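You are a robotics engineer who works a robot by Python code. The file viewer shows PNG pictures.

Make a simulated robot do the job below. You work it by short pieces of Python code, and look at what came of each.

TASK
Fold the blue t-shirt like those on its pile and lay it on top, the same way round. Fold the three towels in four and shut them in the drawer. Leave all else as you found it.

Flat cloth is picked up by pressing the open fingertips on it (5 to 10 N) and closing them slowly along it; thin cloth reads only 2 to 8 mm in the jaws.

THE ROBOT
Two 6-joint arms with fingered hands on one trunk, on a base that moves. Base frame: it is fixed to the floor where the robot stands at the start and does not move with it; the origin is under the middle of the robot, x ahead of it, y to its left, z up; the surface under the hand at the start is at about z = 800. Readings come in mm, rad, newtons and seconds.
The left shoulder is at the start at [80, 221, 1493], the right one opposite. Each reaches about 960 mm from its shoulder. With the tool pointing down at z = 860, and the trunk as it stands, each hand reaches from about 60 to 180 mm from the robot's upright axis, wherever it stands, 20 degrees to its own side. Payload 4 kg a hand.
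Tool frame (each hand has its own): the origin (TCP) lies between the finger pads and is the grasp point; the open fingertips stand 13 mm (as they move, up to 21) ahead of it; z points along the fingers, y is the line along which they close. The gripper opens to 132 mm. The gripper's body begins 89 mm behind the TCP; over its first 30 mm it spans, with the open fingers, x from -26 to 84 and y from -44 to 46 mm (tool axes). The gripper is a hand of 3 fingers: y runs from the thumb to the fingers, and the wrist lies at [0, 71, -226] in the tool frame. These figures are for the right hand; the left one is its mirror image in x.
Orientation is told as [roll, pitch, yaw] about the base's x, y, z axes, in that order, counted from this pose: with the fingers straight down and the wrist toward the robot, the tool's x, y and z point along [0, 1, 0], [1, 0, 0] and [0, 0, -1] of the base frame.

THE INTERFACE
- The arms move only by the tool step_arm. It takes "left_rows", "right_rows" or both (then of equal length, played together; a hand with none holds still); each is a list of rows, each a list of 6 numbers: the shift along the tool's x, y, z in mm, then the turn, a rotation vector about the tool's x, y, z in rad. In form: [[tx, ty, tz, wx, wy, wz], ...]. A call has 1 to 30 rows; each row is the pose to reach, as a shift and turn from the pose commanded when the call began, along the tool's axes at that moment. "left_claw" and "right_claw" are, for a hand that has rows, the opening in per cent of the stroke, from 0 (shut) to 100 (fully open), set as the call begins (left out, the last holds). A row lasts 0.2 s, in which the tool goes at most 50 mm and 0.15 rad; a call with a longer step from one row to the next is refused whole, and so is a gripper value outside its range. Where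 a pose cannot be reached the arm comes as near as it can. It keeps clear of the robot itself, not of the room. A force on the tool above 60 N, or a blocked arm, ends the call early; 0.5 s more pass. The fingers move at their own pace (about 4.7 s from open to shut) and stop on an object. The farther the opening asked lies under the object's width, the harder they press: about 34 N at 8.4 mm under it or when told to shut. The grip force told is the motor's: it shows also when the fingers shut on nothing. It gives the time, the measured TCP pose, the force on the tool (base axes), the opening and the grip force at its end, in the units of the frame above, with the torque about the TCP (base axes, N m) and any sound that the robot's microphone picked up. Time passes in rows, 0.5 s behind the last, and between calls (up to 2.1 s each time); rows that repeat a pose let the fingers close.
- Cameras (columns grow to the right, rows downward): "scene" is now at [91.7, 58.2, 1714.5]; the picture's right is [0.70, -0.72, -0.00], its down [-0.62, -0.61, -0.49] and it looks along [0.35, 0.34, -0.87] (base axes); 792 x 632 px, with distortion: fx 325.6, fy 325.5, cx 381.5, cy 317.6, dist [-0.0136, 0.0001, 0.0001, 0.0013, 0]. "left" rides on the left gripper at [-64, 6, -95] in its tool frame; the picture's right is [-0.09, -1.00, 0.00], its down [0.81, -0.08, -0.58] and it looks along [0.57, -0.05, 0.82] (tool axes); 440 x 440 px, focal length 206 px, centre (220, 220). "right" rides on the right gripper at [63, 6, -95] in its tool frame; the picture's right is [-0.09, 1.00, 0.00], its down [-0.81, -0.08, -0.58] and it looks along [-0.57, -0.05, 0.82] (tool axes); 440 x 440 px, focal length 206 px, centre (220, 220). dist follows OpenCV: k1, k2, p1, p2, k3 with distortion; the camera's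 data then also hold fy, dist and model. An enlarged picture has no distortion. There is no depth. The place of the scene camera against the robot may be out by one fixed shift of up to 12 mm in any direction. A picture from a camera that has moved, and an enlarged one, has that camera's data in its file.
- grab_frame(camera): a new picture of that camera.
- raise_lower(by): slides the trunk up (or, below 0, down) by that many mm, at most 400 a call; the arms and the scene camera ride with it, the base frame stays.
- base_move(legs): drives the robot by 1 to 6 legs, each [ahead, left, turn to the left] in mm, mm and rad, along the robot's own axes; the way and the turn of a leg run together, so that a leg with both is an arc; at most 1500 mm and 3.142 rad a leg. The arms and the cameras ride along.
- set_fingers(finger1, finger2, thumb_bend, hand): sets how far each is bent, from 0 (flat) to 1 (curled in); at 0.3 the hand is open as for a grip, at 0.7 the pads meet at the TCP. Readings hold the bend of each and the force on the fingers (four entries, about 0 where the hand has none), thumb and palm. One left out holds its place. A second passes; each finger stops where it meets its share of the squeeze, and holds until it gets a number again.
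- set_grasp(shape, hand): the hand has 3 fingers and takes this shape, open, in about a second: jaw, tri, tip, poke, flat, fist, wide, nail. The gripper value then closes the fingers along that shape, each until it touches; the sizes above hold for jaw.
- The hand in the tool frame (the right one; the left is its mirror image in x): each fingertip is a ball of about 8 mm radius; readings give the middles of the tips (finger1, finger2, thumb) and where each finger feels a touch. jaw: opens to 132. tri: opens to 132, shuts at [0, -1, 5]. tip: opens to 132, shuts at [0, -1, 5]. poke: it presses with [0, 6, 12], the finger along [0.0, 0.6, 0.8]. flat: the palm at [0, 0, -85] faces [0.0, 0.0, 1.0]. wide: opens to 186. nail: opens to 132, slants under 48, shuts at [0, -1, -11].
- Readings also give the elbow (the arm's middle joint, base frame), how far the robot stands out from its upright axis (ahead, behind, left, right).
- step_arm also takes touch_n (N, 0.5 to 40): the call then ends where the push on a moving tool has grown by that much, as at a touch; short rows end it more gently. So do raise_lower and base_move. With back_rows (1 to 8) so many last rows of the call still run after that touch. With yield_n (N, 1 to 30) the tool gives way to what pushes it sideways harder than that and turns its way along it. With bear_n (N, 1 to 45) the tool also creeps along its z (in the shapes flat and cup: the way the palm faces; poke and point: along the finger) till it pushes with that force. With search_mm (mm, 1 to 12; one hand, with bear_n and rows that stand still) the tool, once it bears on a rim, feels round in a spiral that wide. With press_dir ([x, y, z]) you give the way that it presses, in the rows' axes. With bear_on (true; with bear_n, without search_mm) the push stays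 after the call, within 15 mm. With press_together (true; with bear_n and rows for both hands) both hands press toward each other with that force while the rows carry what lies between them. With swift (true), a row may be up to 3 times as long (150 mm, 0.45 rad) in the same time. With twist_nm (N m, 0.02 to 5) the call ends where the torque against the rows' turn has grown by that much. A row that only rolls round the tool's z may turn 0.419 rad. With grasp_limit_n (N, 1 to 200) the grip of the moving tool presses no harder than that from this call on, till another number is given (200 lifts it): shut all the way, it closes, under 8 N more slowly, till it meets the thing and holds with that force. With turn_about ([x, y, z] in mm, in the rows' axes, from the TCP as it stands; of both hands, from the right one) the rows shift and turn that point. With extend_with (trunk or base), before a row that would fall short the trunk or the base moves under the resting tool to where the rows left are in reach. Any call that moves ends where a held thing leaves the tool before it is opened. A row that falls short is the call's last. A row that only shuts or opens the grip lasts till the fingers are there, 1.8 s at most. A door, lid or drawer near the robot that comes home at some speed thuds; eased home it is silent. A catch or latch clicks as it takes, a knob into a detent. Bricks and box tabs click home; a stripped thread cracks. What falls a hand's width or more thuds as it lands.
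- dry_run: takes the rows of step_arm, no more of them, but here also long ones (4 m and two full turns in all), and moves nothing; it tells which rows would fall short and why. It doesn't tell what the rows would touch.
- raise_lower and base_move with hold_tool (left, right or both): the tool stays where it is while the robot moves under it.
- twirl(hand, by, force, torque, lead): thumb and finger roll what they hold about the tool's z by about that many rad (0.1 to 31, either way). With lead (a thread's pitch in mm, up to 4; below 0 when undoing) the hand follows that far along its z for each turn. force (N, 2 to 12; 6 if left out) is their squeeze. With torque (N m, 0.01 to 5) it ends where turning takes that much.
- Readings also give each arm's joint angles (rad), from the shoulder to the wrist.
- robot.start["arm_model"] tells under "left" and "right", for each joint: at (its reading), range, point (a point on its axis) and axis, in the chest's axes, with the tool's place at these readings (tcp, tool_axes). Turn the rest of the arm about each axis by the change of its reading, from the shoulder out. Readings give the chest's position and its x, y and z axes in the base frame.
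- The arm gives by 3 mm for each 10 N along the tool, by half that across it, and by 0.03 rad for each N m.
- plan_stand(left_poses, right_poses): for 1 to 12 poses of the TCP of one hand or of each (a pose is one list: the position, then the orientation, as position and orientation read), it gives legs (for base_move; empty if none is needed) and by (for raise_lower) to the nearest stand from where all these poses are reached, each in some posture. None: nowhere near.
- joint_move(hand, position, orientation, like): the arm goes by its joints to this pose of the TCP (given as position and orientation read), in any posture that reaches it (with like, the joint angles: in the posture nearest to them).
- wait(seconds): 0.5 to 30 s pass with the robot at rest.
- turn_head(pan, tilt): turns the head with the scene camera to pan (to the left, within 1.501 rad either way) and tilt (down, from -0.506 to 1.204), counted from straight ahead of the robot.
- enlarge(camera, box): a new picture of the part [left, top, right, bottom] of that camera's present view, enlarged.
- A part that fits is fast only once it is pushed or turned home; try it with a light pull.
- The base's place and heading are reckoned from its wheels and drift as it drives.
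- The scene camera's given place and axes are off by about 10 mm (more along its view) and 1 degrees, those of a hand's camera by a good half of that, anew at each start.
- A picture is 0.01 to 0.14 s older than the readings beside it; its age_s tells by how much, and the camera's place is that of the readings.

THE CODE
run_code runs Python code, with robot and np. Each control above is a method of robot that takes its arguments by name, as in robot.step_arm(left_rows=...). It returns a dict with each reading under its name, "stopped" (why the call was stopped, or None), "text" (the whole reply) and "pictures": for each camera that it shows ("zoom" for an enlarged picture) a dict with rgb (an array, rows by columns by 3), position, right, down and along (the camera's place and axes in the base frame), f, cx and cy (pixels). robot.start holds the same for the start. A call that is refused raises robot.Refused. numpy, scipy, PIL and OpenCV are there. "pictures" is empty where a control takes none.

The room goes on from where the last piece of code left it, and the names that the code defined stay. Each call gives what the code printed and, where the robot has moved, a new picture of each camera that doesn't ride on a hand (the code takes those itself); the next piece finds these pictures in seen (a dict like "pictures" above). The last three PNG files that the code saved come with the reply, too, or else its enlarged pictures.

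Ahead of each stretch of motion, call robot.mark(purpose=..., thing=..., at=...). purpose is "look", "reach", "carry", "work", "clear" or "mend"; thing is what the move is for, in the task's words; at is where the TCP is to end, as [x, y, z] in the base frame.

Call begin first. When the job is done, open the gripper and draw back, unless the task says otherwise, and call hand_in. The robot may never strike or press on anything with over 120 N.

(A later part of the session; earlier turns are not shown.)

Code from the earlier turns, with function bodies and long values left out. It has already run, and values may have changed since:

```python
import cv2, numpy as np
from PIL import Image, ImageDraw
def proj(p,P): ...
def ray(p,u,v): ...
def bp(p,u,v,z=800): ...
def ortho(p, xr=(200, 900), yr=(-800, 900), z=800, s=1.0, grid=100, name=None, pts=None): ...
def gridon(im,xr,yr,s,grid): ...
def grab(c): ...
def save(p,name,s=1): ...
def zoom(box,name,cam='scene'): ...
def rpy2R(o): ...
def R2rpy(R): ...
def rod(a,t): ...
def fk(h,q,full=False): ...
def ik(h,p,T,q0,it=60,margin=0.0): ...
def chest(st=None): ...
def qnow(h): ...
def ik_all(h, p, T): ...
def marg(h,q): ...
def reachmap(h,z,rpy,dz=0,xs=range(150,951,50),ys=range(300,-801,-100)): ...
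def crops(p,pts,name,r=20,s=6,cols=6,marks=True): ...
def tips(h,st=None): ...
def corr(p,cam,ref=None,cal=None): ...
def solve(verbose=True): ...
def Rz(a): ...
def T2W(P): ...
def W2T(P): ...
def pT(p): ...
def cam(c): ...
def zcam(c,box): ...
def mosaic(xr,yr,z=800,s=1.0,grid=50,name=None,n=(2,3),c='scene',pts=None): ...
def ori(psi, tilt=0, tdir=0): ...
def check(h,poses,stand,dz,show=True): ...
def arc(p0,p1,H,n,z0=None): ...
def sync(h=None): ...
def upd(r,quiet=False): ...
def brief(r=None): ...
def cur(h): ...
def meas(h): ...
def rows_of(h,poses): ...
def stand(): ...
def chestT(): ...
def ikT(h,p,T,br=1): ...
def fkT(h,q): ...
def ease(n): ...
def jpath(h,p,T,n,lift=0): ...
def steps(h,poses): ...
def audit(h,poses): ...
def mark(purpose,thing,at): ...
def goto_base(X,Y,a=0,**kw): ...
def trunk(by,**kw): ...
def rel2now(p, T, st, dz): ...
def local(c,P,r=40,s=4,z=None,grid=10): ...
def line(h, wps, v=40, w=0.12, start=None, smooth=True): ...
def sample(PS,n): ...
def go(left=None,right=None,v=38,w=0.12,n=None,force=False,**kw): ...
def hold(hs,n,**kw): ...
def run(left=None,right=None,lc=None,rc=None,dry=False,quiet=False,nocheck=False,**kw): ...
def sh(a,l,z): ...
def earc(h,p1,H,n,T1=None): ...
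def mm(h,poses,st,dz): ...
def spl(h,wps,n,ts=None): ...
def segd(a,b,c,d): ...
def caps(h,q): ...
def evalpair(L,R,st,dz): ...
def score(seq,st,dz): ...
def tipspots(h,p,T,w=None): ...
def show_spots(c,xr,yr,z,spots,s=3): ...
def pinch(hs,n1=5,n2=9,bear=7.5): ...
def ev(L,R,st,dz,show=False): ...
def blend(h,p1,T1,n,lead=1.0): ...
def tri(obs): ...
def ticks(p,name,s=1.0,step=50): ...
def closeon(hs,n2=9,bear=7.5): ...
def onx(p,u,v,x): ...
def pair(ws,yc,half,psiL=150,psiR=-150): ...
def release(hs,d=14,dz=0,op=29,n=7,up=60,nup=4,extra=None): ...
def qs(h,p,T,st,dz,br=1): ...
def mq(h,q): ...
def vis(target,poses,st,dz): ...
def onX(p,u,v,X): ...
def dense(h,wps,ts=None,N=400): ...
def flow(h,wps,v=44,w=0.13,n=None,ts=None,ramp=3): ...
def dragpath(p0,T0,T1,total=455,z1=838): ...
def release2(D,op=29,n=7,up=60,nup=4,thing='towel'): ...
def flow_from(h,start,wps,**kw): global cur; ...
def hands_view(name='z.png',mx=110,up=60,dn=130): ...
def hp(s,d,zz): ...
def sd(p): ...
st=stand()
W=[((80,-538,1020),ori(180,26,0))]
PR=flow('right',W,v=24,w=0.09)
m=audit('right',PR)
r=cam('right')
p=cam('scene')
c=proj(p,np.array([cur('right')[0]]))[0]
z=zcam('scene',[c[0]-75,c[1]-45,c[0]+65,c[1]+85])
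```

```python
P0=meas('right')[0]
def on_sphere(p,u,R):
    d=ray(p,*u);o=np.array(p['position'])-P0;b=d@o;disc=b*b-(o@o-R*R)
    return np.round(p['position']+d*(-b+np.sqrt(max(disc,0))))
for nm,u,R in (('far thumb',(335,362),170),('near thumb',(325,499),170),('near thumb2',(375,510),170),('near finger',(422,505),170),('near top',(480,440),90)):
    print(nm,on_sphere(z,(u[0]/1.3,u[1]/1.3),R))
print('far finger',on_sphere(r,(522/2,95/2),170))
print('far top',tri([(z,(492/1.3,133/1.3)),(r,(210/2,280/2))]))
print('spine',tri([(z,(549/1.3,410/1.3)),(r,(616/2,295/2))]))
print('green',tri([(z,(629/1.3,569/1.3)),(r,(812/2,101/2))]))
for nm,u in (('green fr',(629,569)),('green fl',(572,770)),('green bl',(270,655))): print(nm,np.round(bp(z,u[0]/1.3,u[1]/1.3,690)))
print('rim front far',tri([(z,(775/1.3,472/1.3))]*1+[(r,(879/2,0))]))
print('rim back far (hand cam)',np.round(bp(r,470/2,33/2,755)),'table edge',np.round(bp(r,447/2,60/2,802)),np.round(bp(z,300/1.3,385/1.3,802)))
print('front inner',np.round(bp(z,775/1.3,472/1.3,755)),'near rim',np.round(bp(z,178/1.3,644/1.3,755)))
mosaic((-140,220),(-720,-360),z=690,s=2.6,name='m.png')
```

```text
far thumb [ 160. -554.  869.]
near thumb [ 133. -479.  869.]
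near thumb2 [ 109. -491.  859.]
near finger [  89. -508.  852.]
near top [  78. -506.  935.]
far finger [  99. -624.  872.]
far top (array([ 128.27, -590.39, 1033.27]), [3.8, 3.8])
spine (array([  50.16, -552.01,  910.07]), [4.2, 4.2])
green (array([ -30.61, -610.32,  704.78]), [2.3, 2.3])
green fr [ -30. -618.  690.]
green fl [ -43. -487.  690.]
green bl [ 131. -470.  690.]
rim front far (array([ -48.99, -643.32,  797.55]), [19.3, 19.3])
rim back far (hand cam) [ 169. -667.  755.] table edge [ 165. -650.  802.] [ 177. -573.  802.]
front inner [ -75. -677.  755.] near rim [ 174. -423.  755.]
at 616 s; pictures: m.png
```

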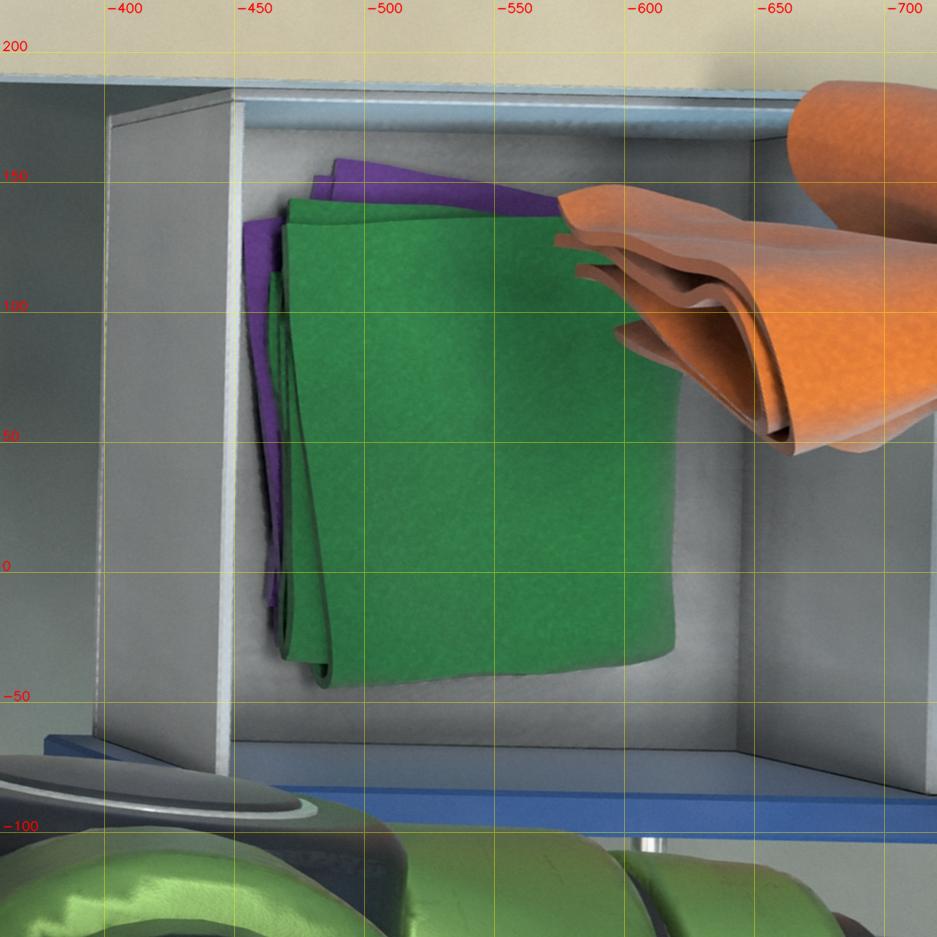

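```python
mark('carry','orange towel',(-24,-542,720))
trunk(-125)
print(cur('right')[0],chestT()[0][2]-1492)
W=[((92,-541,870),ori(171,27,0)),((93,-541,852),ori(170,27,0)),((76,-541,829),ori(171,27,0)),((46,-541,799),ori(173,26,0))]
PR=flow('right',W,v=15,w=0.06);m=audit('right',PR)
assert m>0.05
run(None,PR)
r=cam('right');save(r,'h.png',2)
p=cam('scene');c=proj(p,np.array([[50,-545,720]]))[0]
z=zcam('scene',[c[0]-60,c[1]-55,c[0]+60,c[1]+45]);save(z,'z.png',1.3)
```

```text
t=617.8 stopped=None
  left p=[588.5, 86.2, 1106.6] F=[1.4, 0.1, -0.2] w=38.7 g=0.0 ff=[0.1, 0.0, 0.1, 0.0, 0.0, 0.1] q=[0.53, -0.06, 2.39, 0.94, -1.79, 1.51]
  right p=[79.3, -539.6, 893.7] F=[1.3, 0.4, 0.5] w=7.4 g=33.3 ff=[0.1, 0.1, 0.1, 0.0, 0.1, 0.0] q=[1.04, 0.1, 1.54, 1.16, -1.68, 1.6]
[  79.28 -539.57  893.7 ] -40.799999999999955
right n 12 steps [13.61  0.05] min margin 0.35 at 0 min z 799 elbow z 1080
t=620.6 stopped=None
  left p=[588.6, 86.3, 1106.2] F=[1.6, -0.1, -0.3] w=38.7 g=0.0 ff=[0.1, 0.0, 0.0, 0.0, 0.0, 0.1] q=[0.53, -0.07, 2.39, 0.94, -1.79, 1.51]
  right p=[46.0, -541.0, 798.7] F=[1.2, 0.7, 0.5] w=7.4 g=33.9 ff=[0.0, 0.1, 0.0, 0.0, 0.0, 0.0] q=[1.12, 0.14, 1.21, 1.15, -1.55, 1.39]
  TEXT: right joints allow a turn about the tool's z of: [1.396, -1.047]
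at 621 s; pictures: scene, h.png, z.png
```

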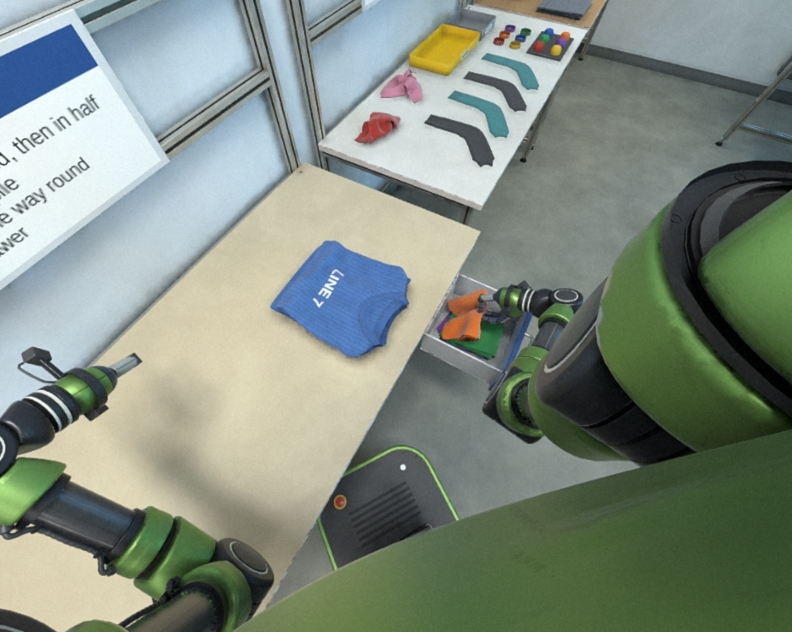

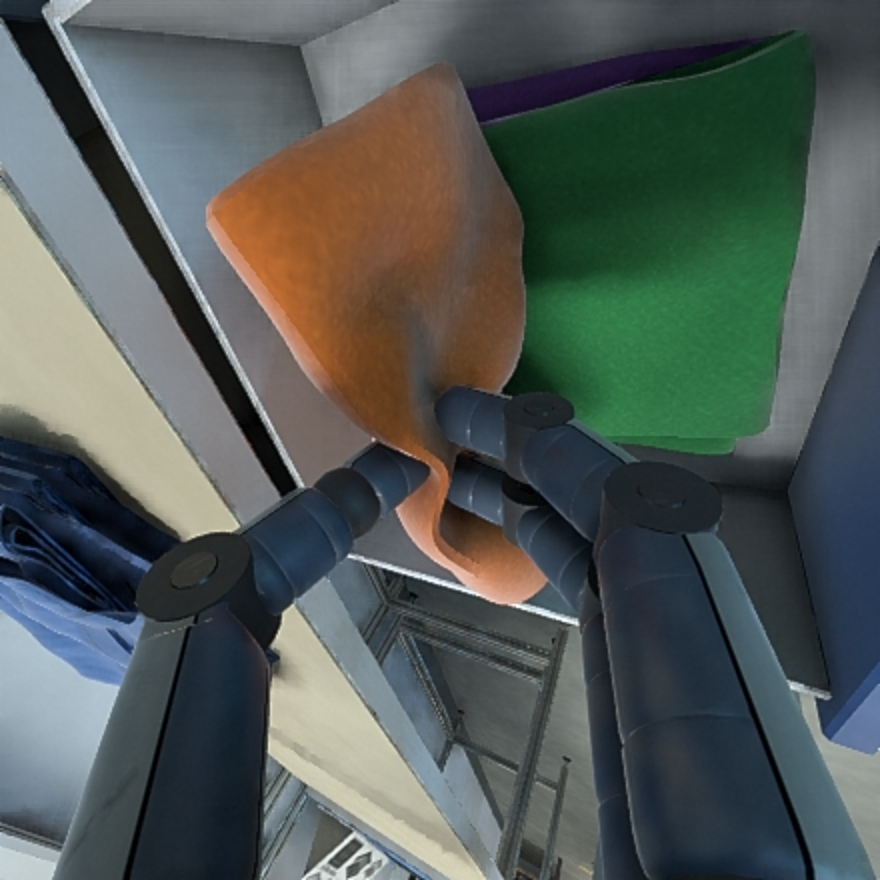

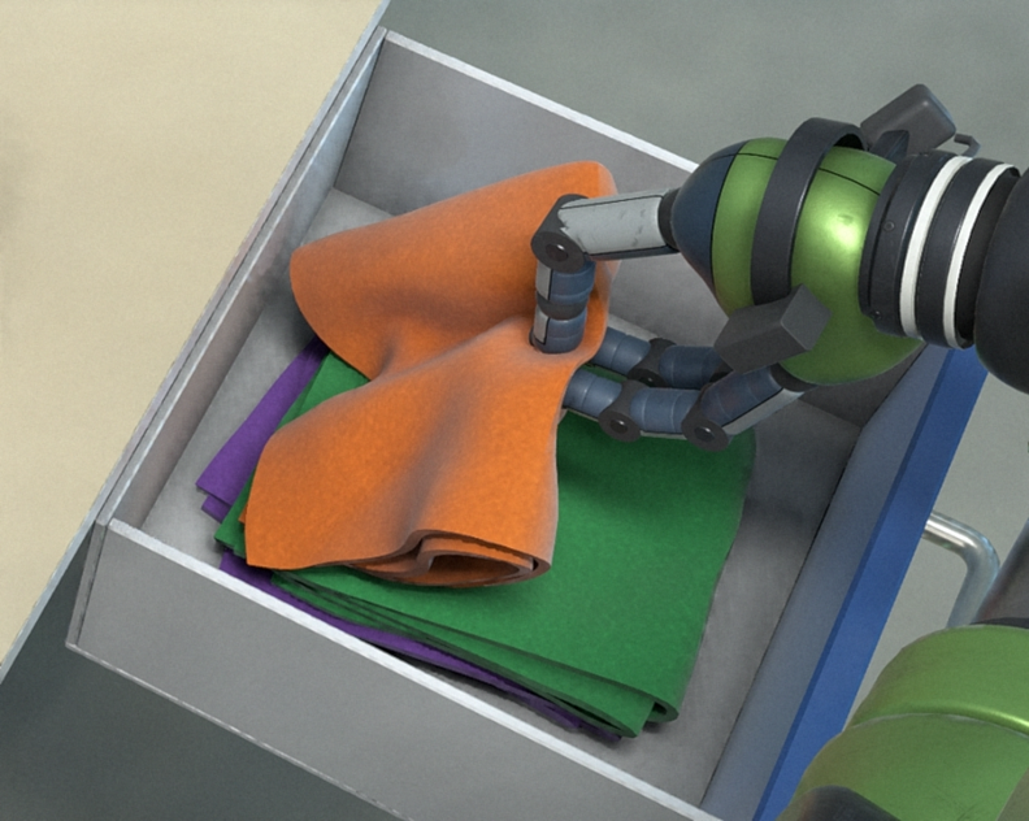

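```python
P0,T0=meas('right')
def tool_pt(p,u,x):
    d=T0.T@ray(p,*u);o=T0.T@(np.array(p['position'])-P0);return np.round(o+d*(x-o[0])/d[0],1)
print('prox knuckle',tool_pt(r,(662/2,494/2),22),'outer',tool_pt(r,(722/2,500/2),22),'dist',tool_pt(r,(540/2,408/2),21),'thumb kn',tool_pt(r,(193/2,570/2),10),tool_pt(r,(137/2,590/2),10))
print(tool_pt(z,(705/1.3,432/1.3),-22),tool_pt(z,(716/1.3,448/1.3),-22),tool_pt(z,(785/1.3,385/1.3),-22))
print('panel',np.round(bp(z,950/1.3,352/1.3,769)),np.round(bp(z,757/1.3,815/1.3,769)),np.round(bp(r,818/2,715/2,769)),np.round(bp(r,879/2,470/2,769)))
mosaic((-140,220),(-720,-360),z=705,s=2.6,name='m.png')
```

```text
prox knuckle [ 22.   38.7 -45.7] outer [ 22.   46.5 -47.8] dist [ 21.   26.1 -16.1] thumb kn [ 10.  -42.1 -44.5] [ 10.  -50.5 -48.1]
[-22.   29.5 -50.3] [-22.   37.1 -48.4] [-22.   22.  -95.6]
panel [ -76. -633.  769.] [ -71. -421.  769.] [ -72. -406.  769.] [ -56. -525.  769.]
at 621 s; pictures: m.png
```

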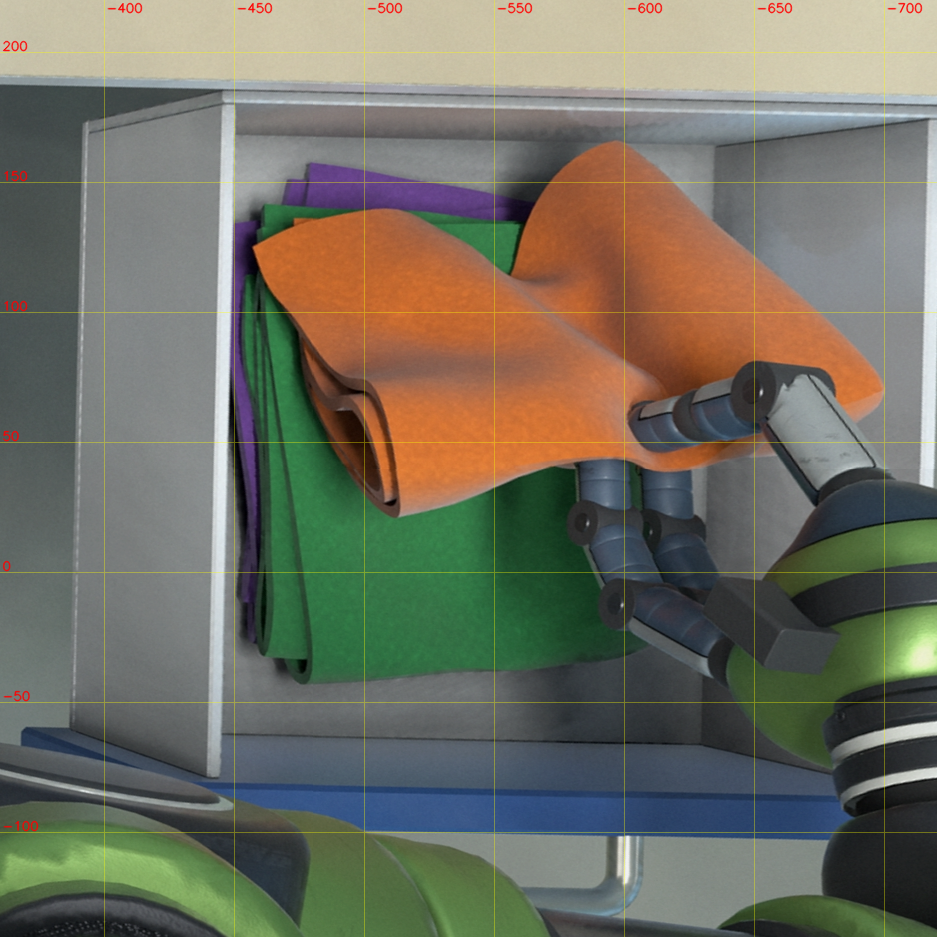

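```python
W=[((16,-541,768),ori(175,20,0)),((-5,-541,743),ori(177,12,0)),((-12,-541,729),ori(178,8,0))]
PR=flow('right',W,v=15,w=0.06);m=audit('right',PR)
assert m>0.05
mark('carry','orange towel',W[-1][0])
run(None,PR)
r=cam('right');save(r,'h.png',2)
p=cam('scene');c=proj(p,np.array([[50,-545,720]]))[0]
z=zcam('scene',[c[0]-60,c[1]-55,c[0]+60,c[1]+45]);save(z,'z.png',1.3)
```

```text
right n 10 steps [12.98  0.05] min margin 0.47 at 0 min z 729 elbow z 1084
t=623.4 stopped=None
  left p=[588.5, 86.3, 1106.2] F=[1.4, 0.0, -0.2] w=38.7 g=0.0 ff=[0.0, 0.0, 0.0, 0.1, 0.1, 0.1] q=[0.53, -0.07, 2.39, 0.94, -1.79, 1.51]
  right p=[-12.4, -541.0, 728.6] F=[0.5, -0.2, 0.8] w=7.4 g=33.8 ff=[0.0, 0.1, 0.0, 0.1, 0.0, 0.0] q=[1.11, 0.19, 1.05, 0.84, -1.44, 1.25]
  TEXT: right joints allow a turn about the tool's z of: [1.396, -4.538]
at 624 s; pictures: scene, h.png, z.png
```

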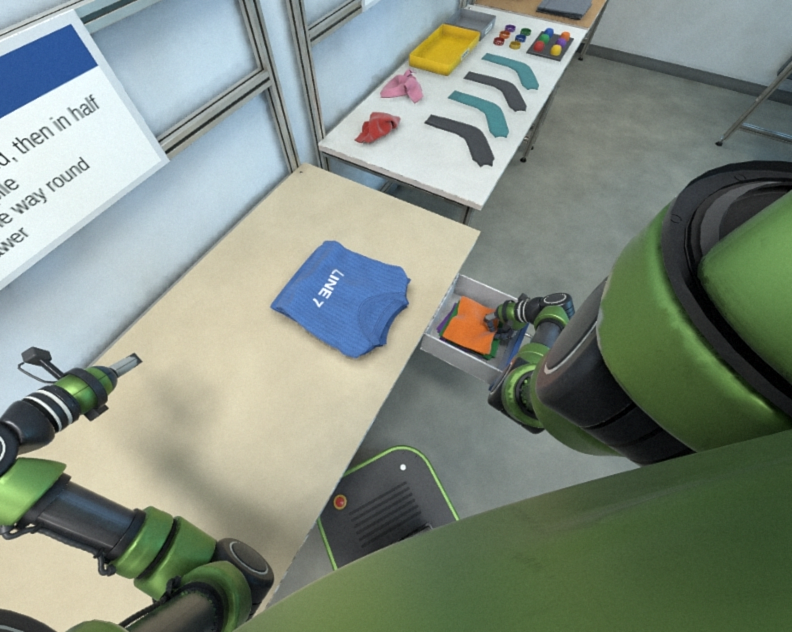

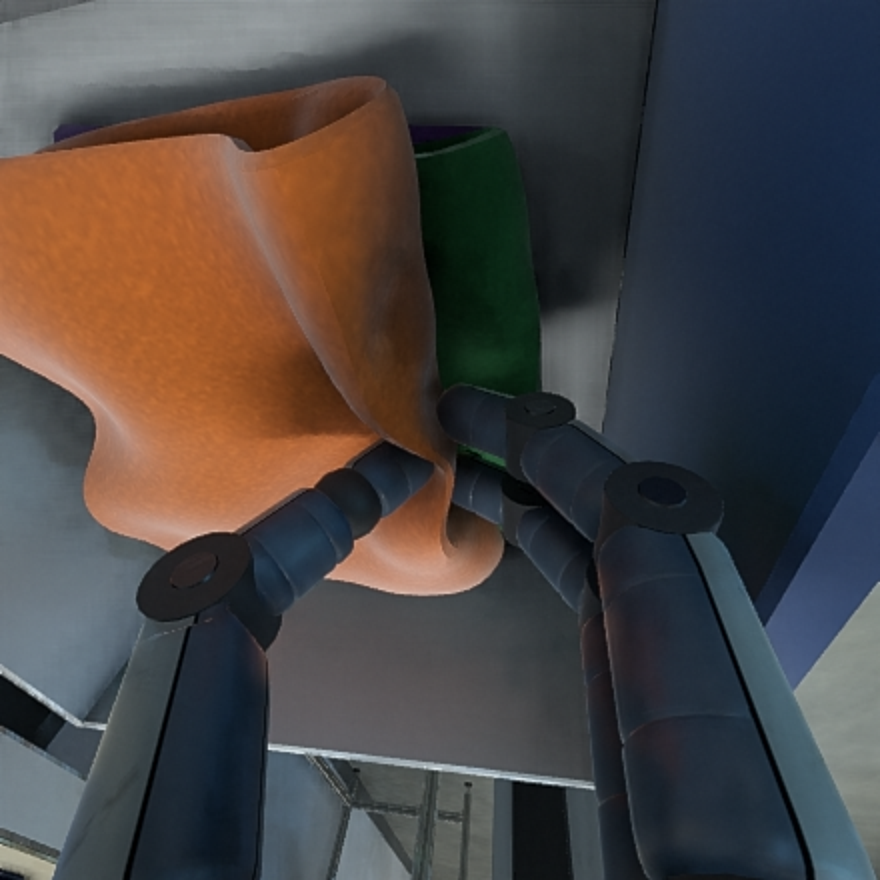

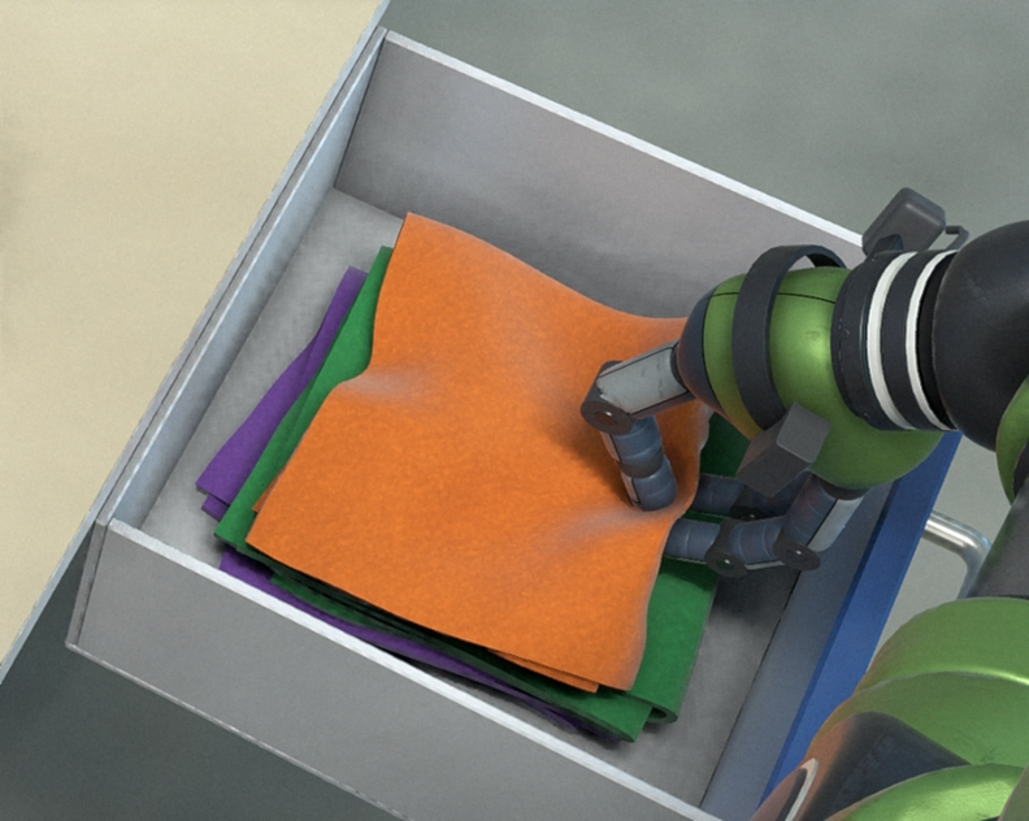

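```python
st=stand()
for dz in (-41,-90,-140):
    for ps,t,td in ((180,55,0),(180,65,0),(-150,60,0),(-120,60,0),(-90,60,0),(-90,60,-15),(-120,60,-20),(-150,60,-25),(-90,70,-25)):
        print(dz,ps,t,td,[round(float(max(mq('right',qs('right',(X,-540,705),ori(ps,t,td),st,dz,br)) for br in (1,))),2) for X in (-160,-110,-40,40,100,165)])
```

```text
-41 180 55 0 [-9.0, -9.0, -9.0, -9.0, -9.0, -9.0]
-41 180 65 0 [-9.0, -9.0, -9.0, -9.0, -9.0, -9.0]
-41 -150 60 0 [-9.0, -9.0, -9.0, -9.0, -9.0, -9.0]
-41 -120 60 0 [-9.0, -9.0, -9.0, -9.0, -9.0, -9.0]
-41 -90 60 0 [-9.0, -9.0, -9.0, -9.0, -9.0, -9.0]
-41 -90 60 -15 [-9.0, -9.0, -9.0, -9.0, -9.0, -9.0]
-41 -120 60 -20 [-9.0, -9.0, -9.0, -9.0, -9.0, -9.0]
-41 -150 60 -25 [-9.0, -9.0, -9.0, -9.0, -9.0, -9.0]
-41 -90 70 -25 [-9.0, -9.0, -9.0, -9.0, -9.0, -9.0]
-90 180 55 0 [-9.0, -9.0, -9.0, -9.0, -9.0, -9.0]
-90 180 65 0 [-9.0, -9.0, -9.0, -9.0, -9.0, -9.0]
-90 -150 60 0 [-9.0, -9.0, -9.0, -9.0, -9.0, -9.0]
-90 -120 60 0 [-9.0, -9.0, -9.0, -9.0, -9.0, -9.0]
-90 -90 60 0 [-9.0, -9.0, -9.0, -9.0, -9.0, -9.0]
-90 -90 60 -15 [-9.0, -9.0, -9.0, -9.0, -0.03, -0.02]
-90 -120 60 -20 [-9.0, -9.0, -9.0, -9.0, -9.0, -9.0]
-90 -150 60 -25 [-9.0, -9.0, -9.0, -9.0, -9.0, -9.0]
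-90 -90 70 -25 [-9.0, -9.0, -9.0, -0.04, 0.04, 0.06]
-140 180 55 0 [-9.0, -9.0, -9.0, -9.0, 0.01, 0.04]
-140 180 65 0 [-9.0, -9.0, -9.0, -9.0, -9.0, -9.0]
-140 -150 60 0 [-9.0, -9.0, -9.0, -9.0, -9.0, -9.0]
-140 -120 60 0 [-9.0, -9.0, -9.0, -9.0, -9.0, -9.0]
-140 -90 60 0 [-9.0, -9.0, -9.0, -9.0, -9.0, -9.0]
-140 -90 60 -15 [-9.0, -9.0, 0.06, 0.1, 0.17, 0.23]
-140 -120 60 -20 [-9.0, -9.0, 0.02, 0.07, 0.16, 0.2]
-140 -150 60 -25 [-9.0, -9.0, 0.02, 0.12, 0.19, 0.2]
-140 -90 70 -25 [-9.0, -0.04, 0.15, 0.23, 0.26, 0.26]
at 624 s; pictures: none, as the robot has not moved
```

```python
TIPS=np.array([[12,8,5],[-12,8,5],[0,-9,4.]])
BODY=[((12,26,-16),9),((-12,26,-16),9),((12,39,-46),11),((-12,39,-46),11),((0,-28,-16),9),((0,-42,-45),11),((0,0,-100),48),((0,15,-135),50),((72,6,-95),22),((-45,5,-92),16)]
def lead(T):
    t=(TIPS@T.T)[:,0].max()+8
    return t,t-max((T@np.array(c,float))[0]+rr for c,rr in BODY)
res=[]
for dz in (-41,-100,-140,-180):
    for ps in (150,165,180,-165,-150,-135,-120,-105,-90,-75):
        for t in (35,40,45,50,55,60):
            for td in (-40,-30,-20,-10,0):
                T=ori(ps,t,td);tl,ld=lead(T)
                if ld<10: continue
                Q=[qs('right',(X-tl,-530,745),T,st,dz) for X in (-110,-90,0,90,180)]
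                m=min(mq('right',q) for q in Q)
                if m>0: res.append((round(float(m),2),dz,ps,t,td,round(float(ld)),np.round(Q[0],2).tolist()))
for dz in (-41,-100,-140,-180):
    for x in sorted([x for x in res if x[1]==dz],reverse=True)[:6]: print(x)
```

```text
(0.16, -41, -75, 55, -30, 14, [1.52, 0.32, 0.76, 0.36, -1.6, -1.14])
(0.09, -41, -75, 60, -30, 16, [1.55, 0.37, 0.63, 0.42, -1.56, -1.23])
(0.06, -41, -90, 55, -30, 15, [1.53, 0.42, 0.56, 0.43, -1.66, -0.98])
(0.05, -41, -75, 50, -20, 13, [1.47, 0.46, 0.55, 0.26, -1.65, -1.09])
(0.2, -100, -75, 60, -30, 16, [1.55, 0.23, 1.04, 0.43, -1.8, -1.12])
(0.18, -100, -75, 55, -30, 14, [1.52, 0.21, 1.11, 0.37, -1.83, -1.05])
(0.13, -100, -75, 60, -20, 16, [1.52, 0.38, 0.79, 0.38, -1.87, -1.15])
(0.11, -100, -90, 60, -30, 14, [1.56, 0.29, 0.92, 0.5, -1.89, -0.94])
(0.1, -100, -75, 55, -20, 15, [1.5, 0.35, 0.9, 0.33, -1.9, -1.08])
(0.09, -100, -90, 55, -30, 15, [1.53, 0.27, 1.0, 0.46, -1.92, -0.86])
(0.08, -140, -75, 60, -30, 16, [1.55, 0.19, 1.22, 0.45, -1.93, -1.06])
(0.06, -140, -75, 55, -30, 14, [1.52, 0.18, 1.28, 0.39, -1.95, -1.0])
at 624 s; pictures: none, as the robot has not moved
```

```python
pr,Tr=cur('right')
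R1=[(pr+np.array([3,0,1.])*min(1,(i+1.5)/5),Tr) for i in range(5)]
W=[(R1[-1][0]+[2,0,45],Tr),((-15,-540,825),ori(-178,10,-10)),((-60,-535,865),ori(-160,18,-25))]
PR=R1+flow_from('right',R1[-1],W,v=30);m=audit('right',PR)
assert m>0.05
mark('clear','orange towel',W[-1][0])
run(None,PR,rc=19)
r=cam('right');save(r,'h.png',2)
p=cam('scene');c=proj(p,np.array([[50,-545,720]]))[0]
z=zcam('scene',[c[0]-60,c[1]-55,c[0]+60,c[1]+45]);save(z,'z.png',1.3)
mosaic((-160,220),(-720,-360),z=715,s=2.6,name='m.png')
```

```text
right n 14 steps [27.34  0.12] min margin 0.02 at 13 min z 729 elbow z 1081
Traceback (most recent call last):
  File "code211", line 5, in <module>
    assert m>0.05
           ^^^^^^
AssertionError
at 624 s; pictures: none, as the robot has not moved
```

```python
dz=chestT()[0][2]-1492
best=[]
for ps in (-90,-75,-60,-45):
    for t in (50,55,60,65):
        for td in (-45,-38,-30,-22):
            T=ori(ps,t,td);tl,ld=lead(T)
            if ld<10: continue
            for Y in (-510,-540):
                m=min(mq('right',qs('right',(X-tl,Y,745),T,st,dz)) for X in (-115,-90,0,90,180))
                best.append((round(float(m),2),ps,t,td,Y,round(float(ld)),round(float(tl),1)))
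for b in sorted(best,reverse=True)[:10]: print(b)
qa=ikT('right',np.array([-8,-541,810.]),ori(178,8,0));qb=ikT('right',np.array([-135,-530,750.]),ori(-75,55,-30))
print(np.round(qa,2),np.round(qb,2))
for t in np.linspace(0,1,9):
    p_,T_=fkT('right',qa+(qb-qa)*t);print(np.round(p_),np.round(T_[:,2],2),round(np.degrees(np.arctan2(T_[1,1],T_[0,1]))))
```

```text
(0.28, -60, 60, -38, -510, 11, 21.1)
(0.26, -60, 55, -30, -510, 11, 21.2)
(0.25, -60, 65, -38, -510, 13, 20.5)
(0.25, -60, 60, -38, -540, 11, 21.1)
(0.24, -75, 60, -38, -510, 10, 19.7)
(0.23, -45, 65, -30, -510, 11, 20.6)
(0.22, -60, 60, -30, -510, 12, 20.5)
(0.2, -60, 65, -38, -540, 13, 20.5)
(0.2, -60, 55, -30, -540, 11, 21.2)
(0.2, -75, 55, -30, -510, 14, 20.0)
[ 1.09  0.11  1.4   0.83 -1.6   1.46] [ 1.54  0.32  0.79  0.35 -1.63 -1.15]
[  -6. -540.  809.] [ 0.14  0.   -0.99] 178
[ -40. -563.  791.] [ 0.1  -0.15 -0.98] -171
[ -69. -581.  777.] [ 0.09 -0.29 -0.95] -160
[ -91. -592.  767.] [ 0.13 -0.41 -0.9 ] -148
[-108. -597.  759.] [ 0.2  -0.49 -0.85] -137
[-119. -593.  754.] [ 0.31 -0.54 -0.79] -125
[-125. -580.  750.] [ 0.44 -0.54 -0.72] -114
[-129. -559.  748.] [ 0.58 -0.5  -0.65] -102
[-132. -529.  748.] [ 0.71 -0.41 -0.57] -90
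at 624 s; pictures: none, as the robot has not moved
```

```python
TP=ori(-66,57,-32);print(lead(TP),[round(float(mq('right',qs('right',(X-21,-520,745),TP,st,dz))),2) for X in (-130,-115,-90,0,90,180)])
qb=ikT('right',np.array([-135,-520,748.]),TP)
Tt=lambda t: fkT('right',qa+(qb-qa)*t)[1]
W=[(R1[-1][0]+[2,0,42],Tr),((-20,-555,820),Tt(0.12)),((-70,-585,845),Tt(0.36))]
W2=[((-130,-580,828),Tt(0.62)),((-146,-545,782),Tt(0.86)),((-135,-520,748),TP)]
PR=R1+flow_from('right',R1[-1],W,v=30);m=audit('right',PR)
P2=flow_from('right',PR[-1],W2,v=30);print([round(float(marg('right',ikT('right',*x))),2) for x in P2])
assert m>0.05
mark('clear','orange towel',W[-1][0])
run(None,PR,rc=19)
r=cam('right');save(r,'h.png',2)
p=cam('scene');c=proj(p,np.array([[50,-545,720]]))[0]
z=zcam('scene',[c[0]-60,c[1]-55,c[0]+60,c[1]+45]);save(z,'z.png',1.3)
mosaic((-160,220),(-720,-360),z=715,s=2.6,name='m.png')
```

```text
(np.float64(20.620112423988893), np.float64(12.377293027123663)) [0.2, 0.22, 0.25, 0.33, 0.36, 0.36]
right n 16 steps [25.8   0.12] min margin 0.27 at 15 min z 729 elbow z 1079
[0.26, 0.24, 0.22, 0.21, 0.22, 0.23, 0.23, 0.25, 0.28, 0.32, 0.32, 0.31, 0.31, 0.31]
t=628.2 stopped=None
  left p=[588.6, 86.3, 1106.2] F=[1.4, -0.1, -0.2] w=38.7 g=0.1 ff=[0.0, 0.0, 0.1, 0.0, 0.1, 0.0] q=[0.53, -0.06, 2.39, 0.94, -1.79, 1.51]
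  right p=[-70.5, -584.6, 844.9] F=[0.5, 0.2, 0.5] w=23.4 g=0.0 ff=[0.1, 0.1, 0.0, 0.0, 0.1, 0.0] q=[1.23, 0.07, 1.54, 0.68, -1.74, 0.64]
  TEXT: right joints allow a turn about the tool's z of: [2.094, -3.665]
at 628 s; pictures: scene, h.png, z.png, m.png
```

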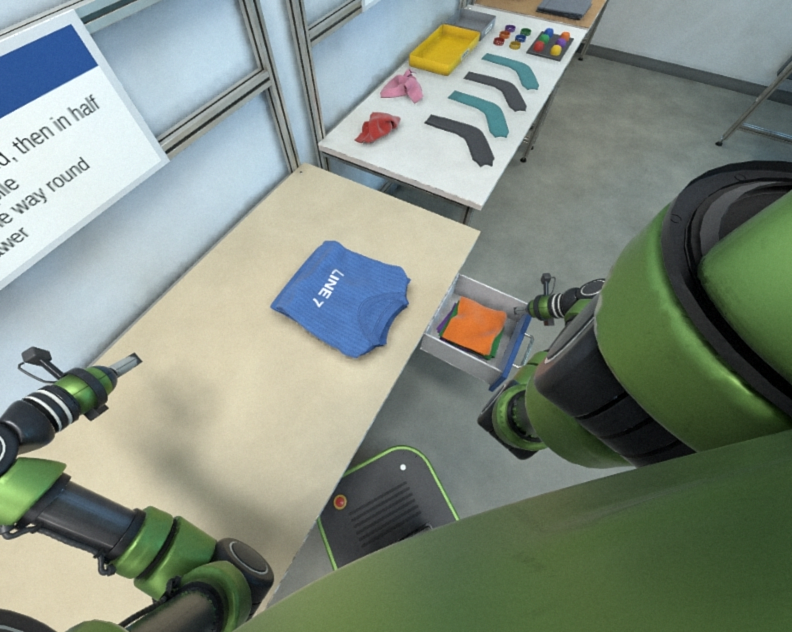

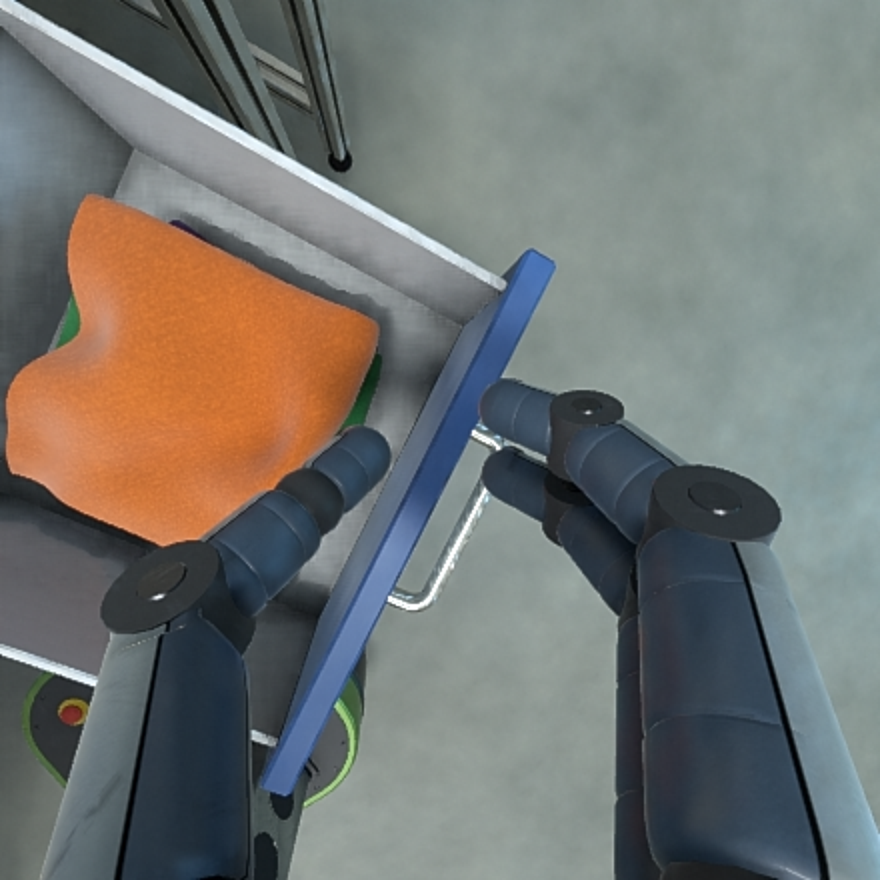

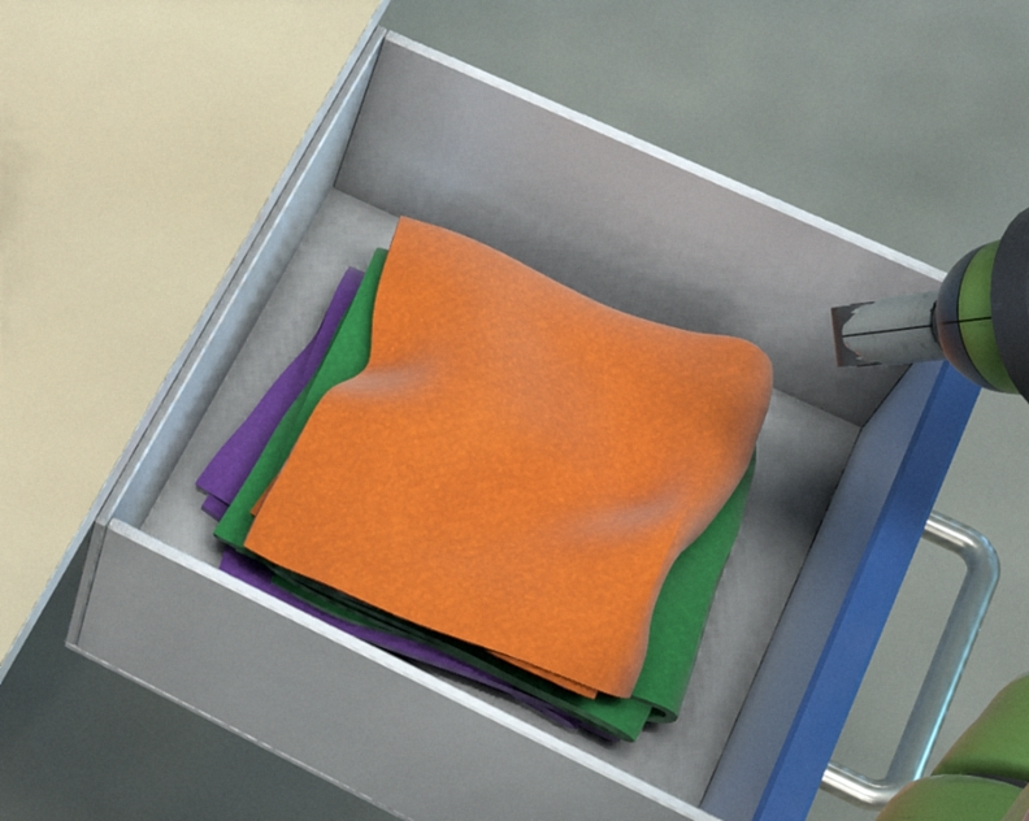

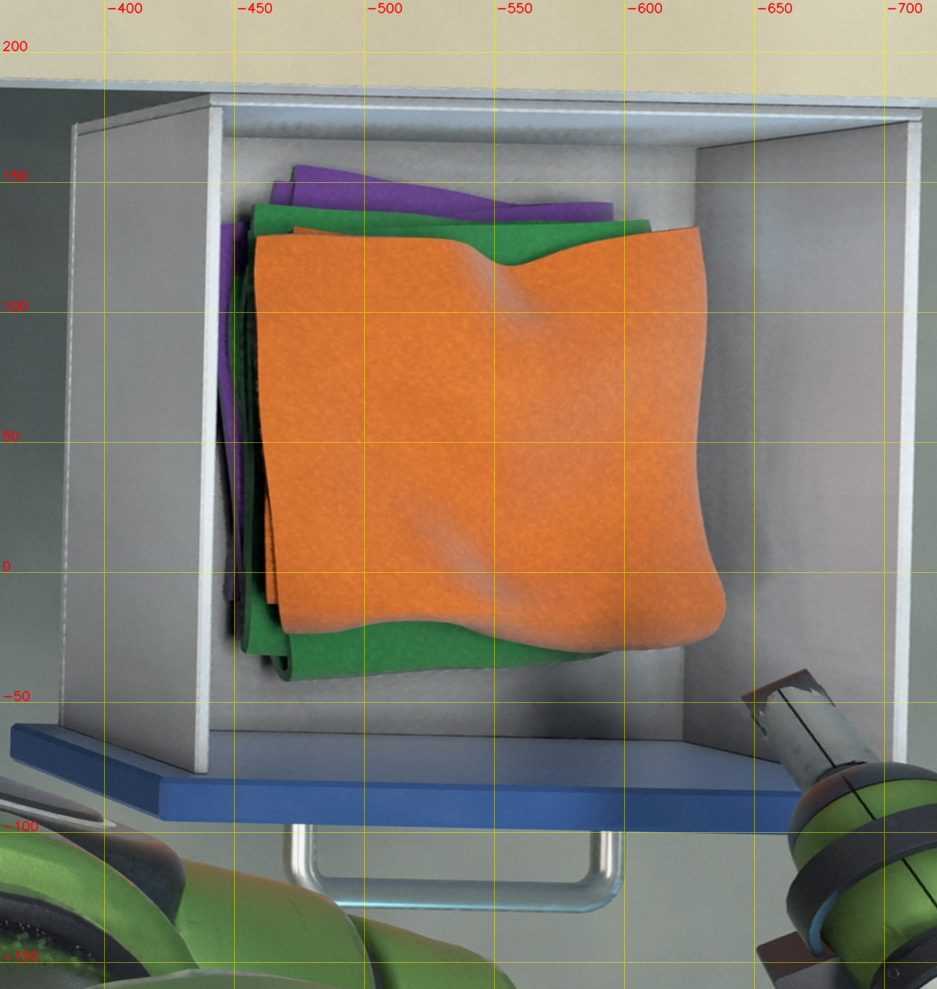

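```python
zr=zcam('right',[0,80,210,290]);ticks(zr,'h.png',2.2)
u=proj(p,np.array([[150,-440,700],[-50,-440,700],[150,-570,735],[-50,-520,735]]));lo=u.min(0)-2;hi=u.max(0)+2
z2=zcam('scene',[*lo,*hi]);ticks(z2,'z.png',1.5)
print('far back corner',tri([(z,(400/1.3,217/1.3)),(r,(87/2,194/2))]))
print('near back corner',tri([(z,(245/1.3,548/1.3)),(r,(10/2,473/2))]))
print('far front corner',tri([(z,(768/1.3,358/1.3)),(r,(378/2,324/2))]))
print('wave',tri([(z,(333/1.3,387/1.3)),(r,(12/2,378/2))]))
print('panel top far',tri([(z,(978/1.3,392/1.3)),(r,(535/2,305/2))]))
for uu in ((290,792),(555,263),(420,520)): print(np.round(bp(r,uu[0]/2,uu[1]/2,769)))
```

```text
far back corner (array([ 129.32, -619.27,  719.29]), [5.4, 5.4])
near back corner (array([ 124.8 , -459.69,  705.68]), [4.7, 4.7])
far front corner (array([ -26.12, -623.11,  729.18]), [6.0, 6.0])
wave (array([ 119.84, -522.39,  736.2 ]), [6.5, 6.5])
panel top far (array([-109.92, -681.68,  686.62]), [4.2, 4.2])
[ -91. -388.  769.]
[ -95. -677.  769.]
[ -91. -543.  769.]
at 628 s; pictures: h.png, z.png
```

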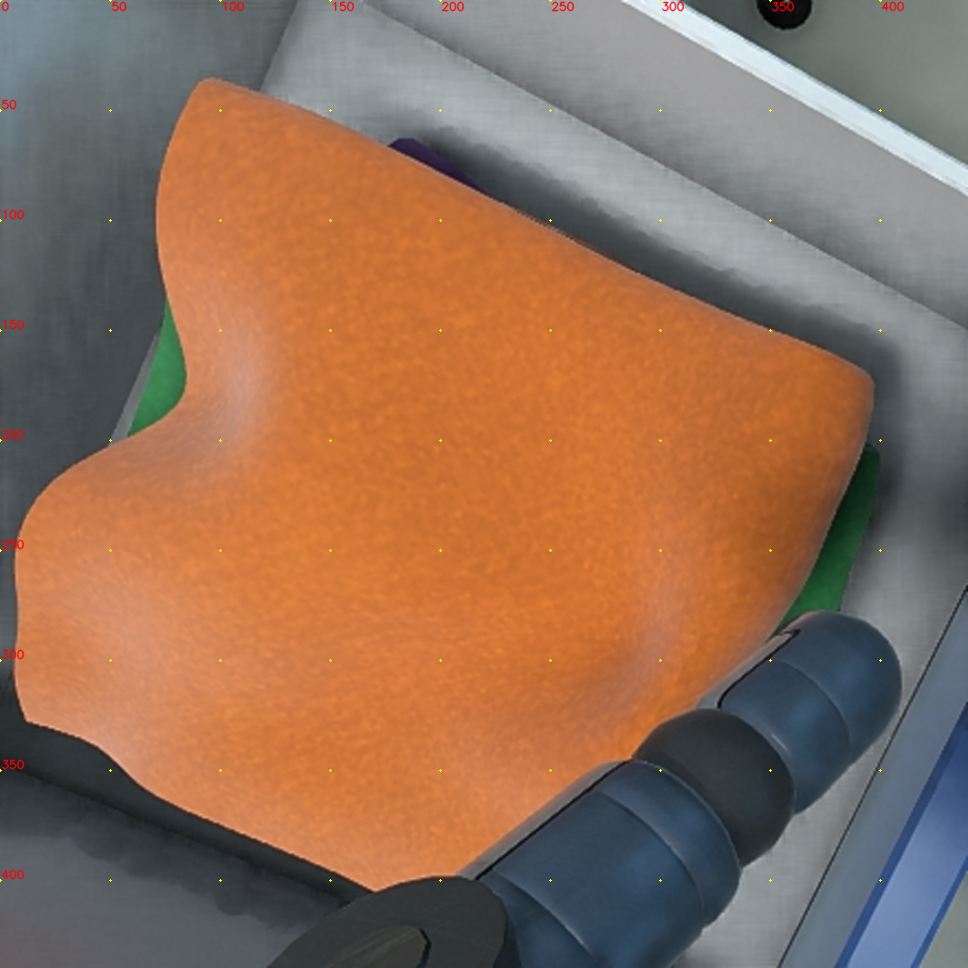

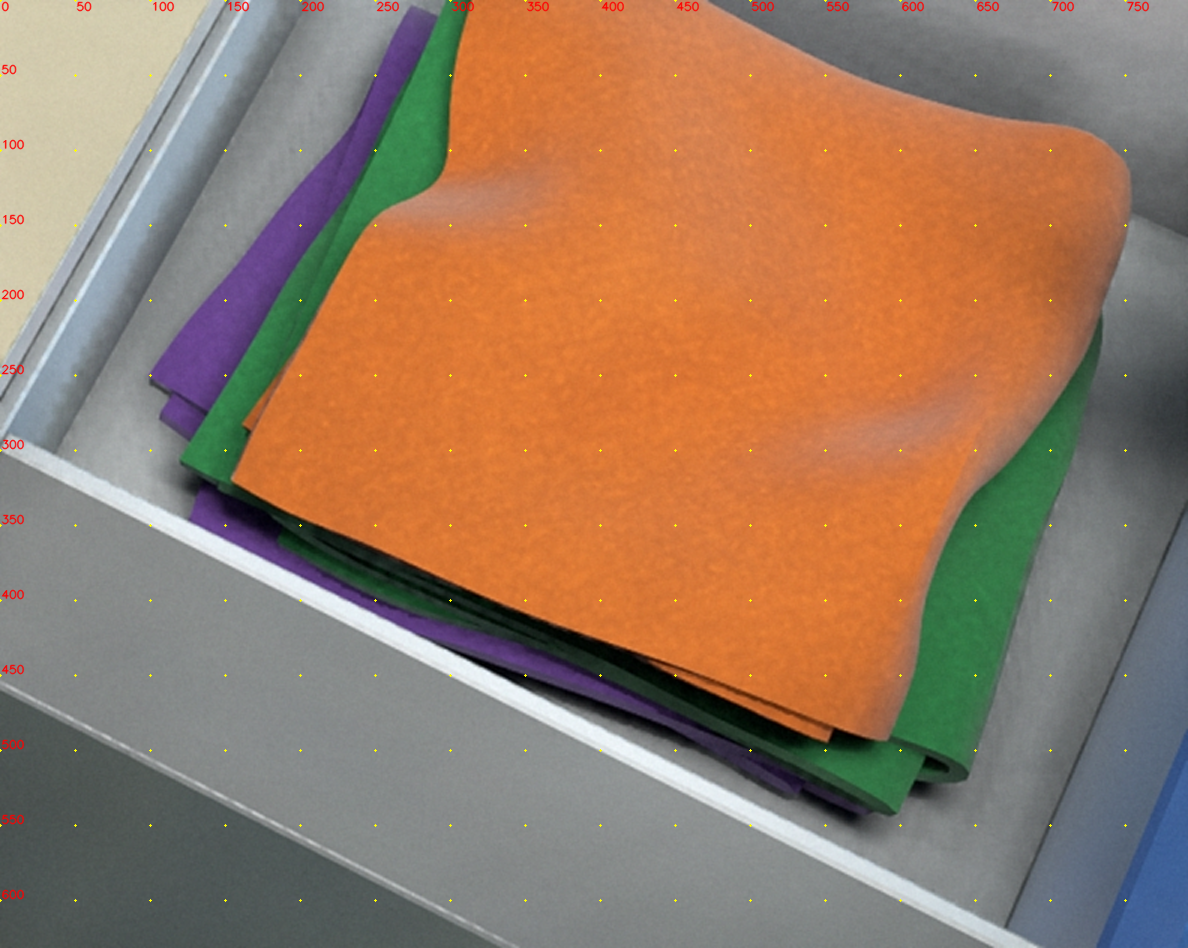

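```python
def bright(p,g=0.5): return (255*(p['rgb']/255.)**g).astype(np.uint8)
u=proj(p,np.array([[140,-445,700],[40,-445,700],[140,-490,715],[40,-490,715]]));lo=u.min(0)-1;hi=u.max(0)+1
za=zcam('scene',[*lo,*hi])
u=proj(p,np.array([[-35,-445,700],[70,-445,700],[-35,-490,715],[70,-490,715]]));lo=u.min(0)-1;hi=u.max(0)+1
zb=zcam('scene',[*lo,*hi])
Image.fromarray(np.hstack([bright(za),bright(zb)])).save('z.png')
l=cam('left');print(l['position'],proj(l,np.array([[120,-530,720.]])))
print(p['position'])
```

```text
[ 586.14  101.22 1220.55] [[464.91 314.26]]
[  76.78   16.88 1653.9 ]
at 628 s; pictures: z.png
```

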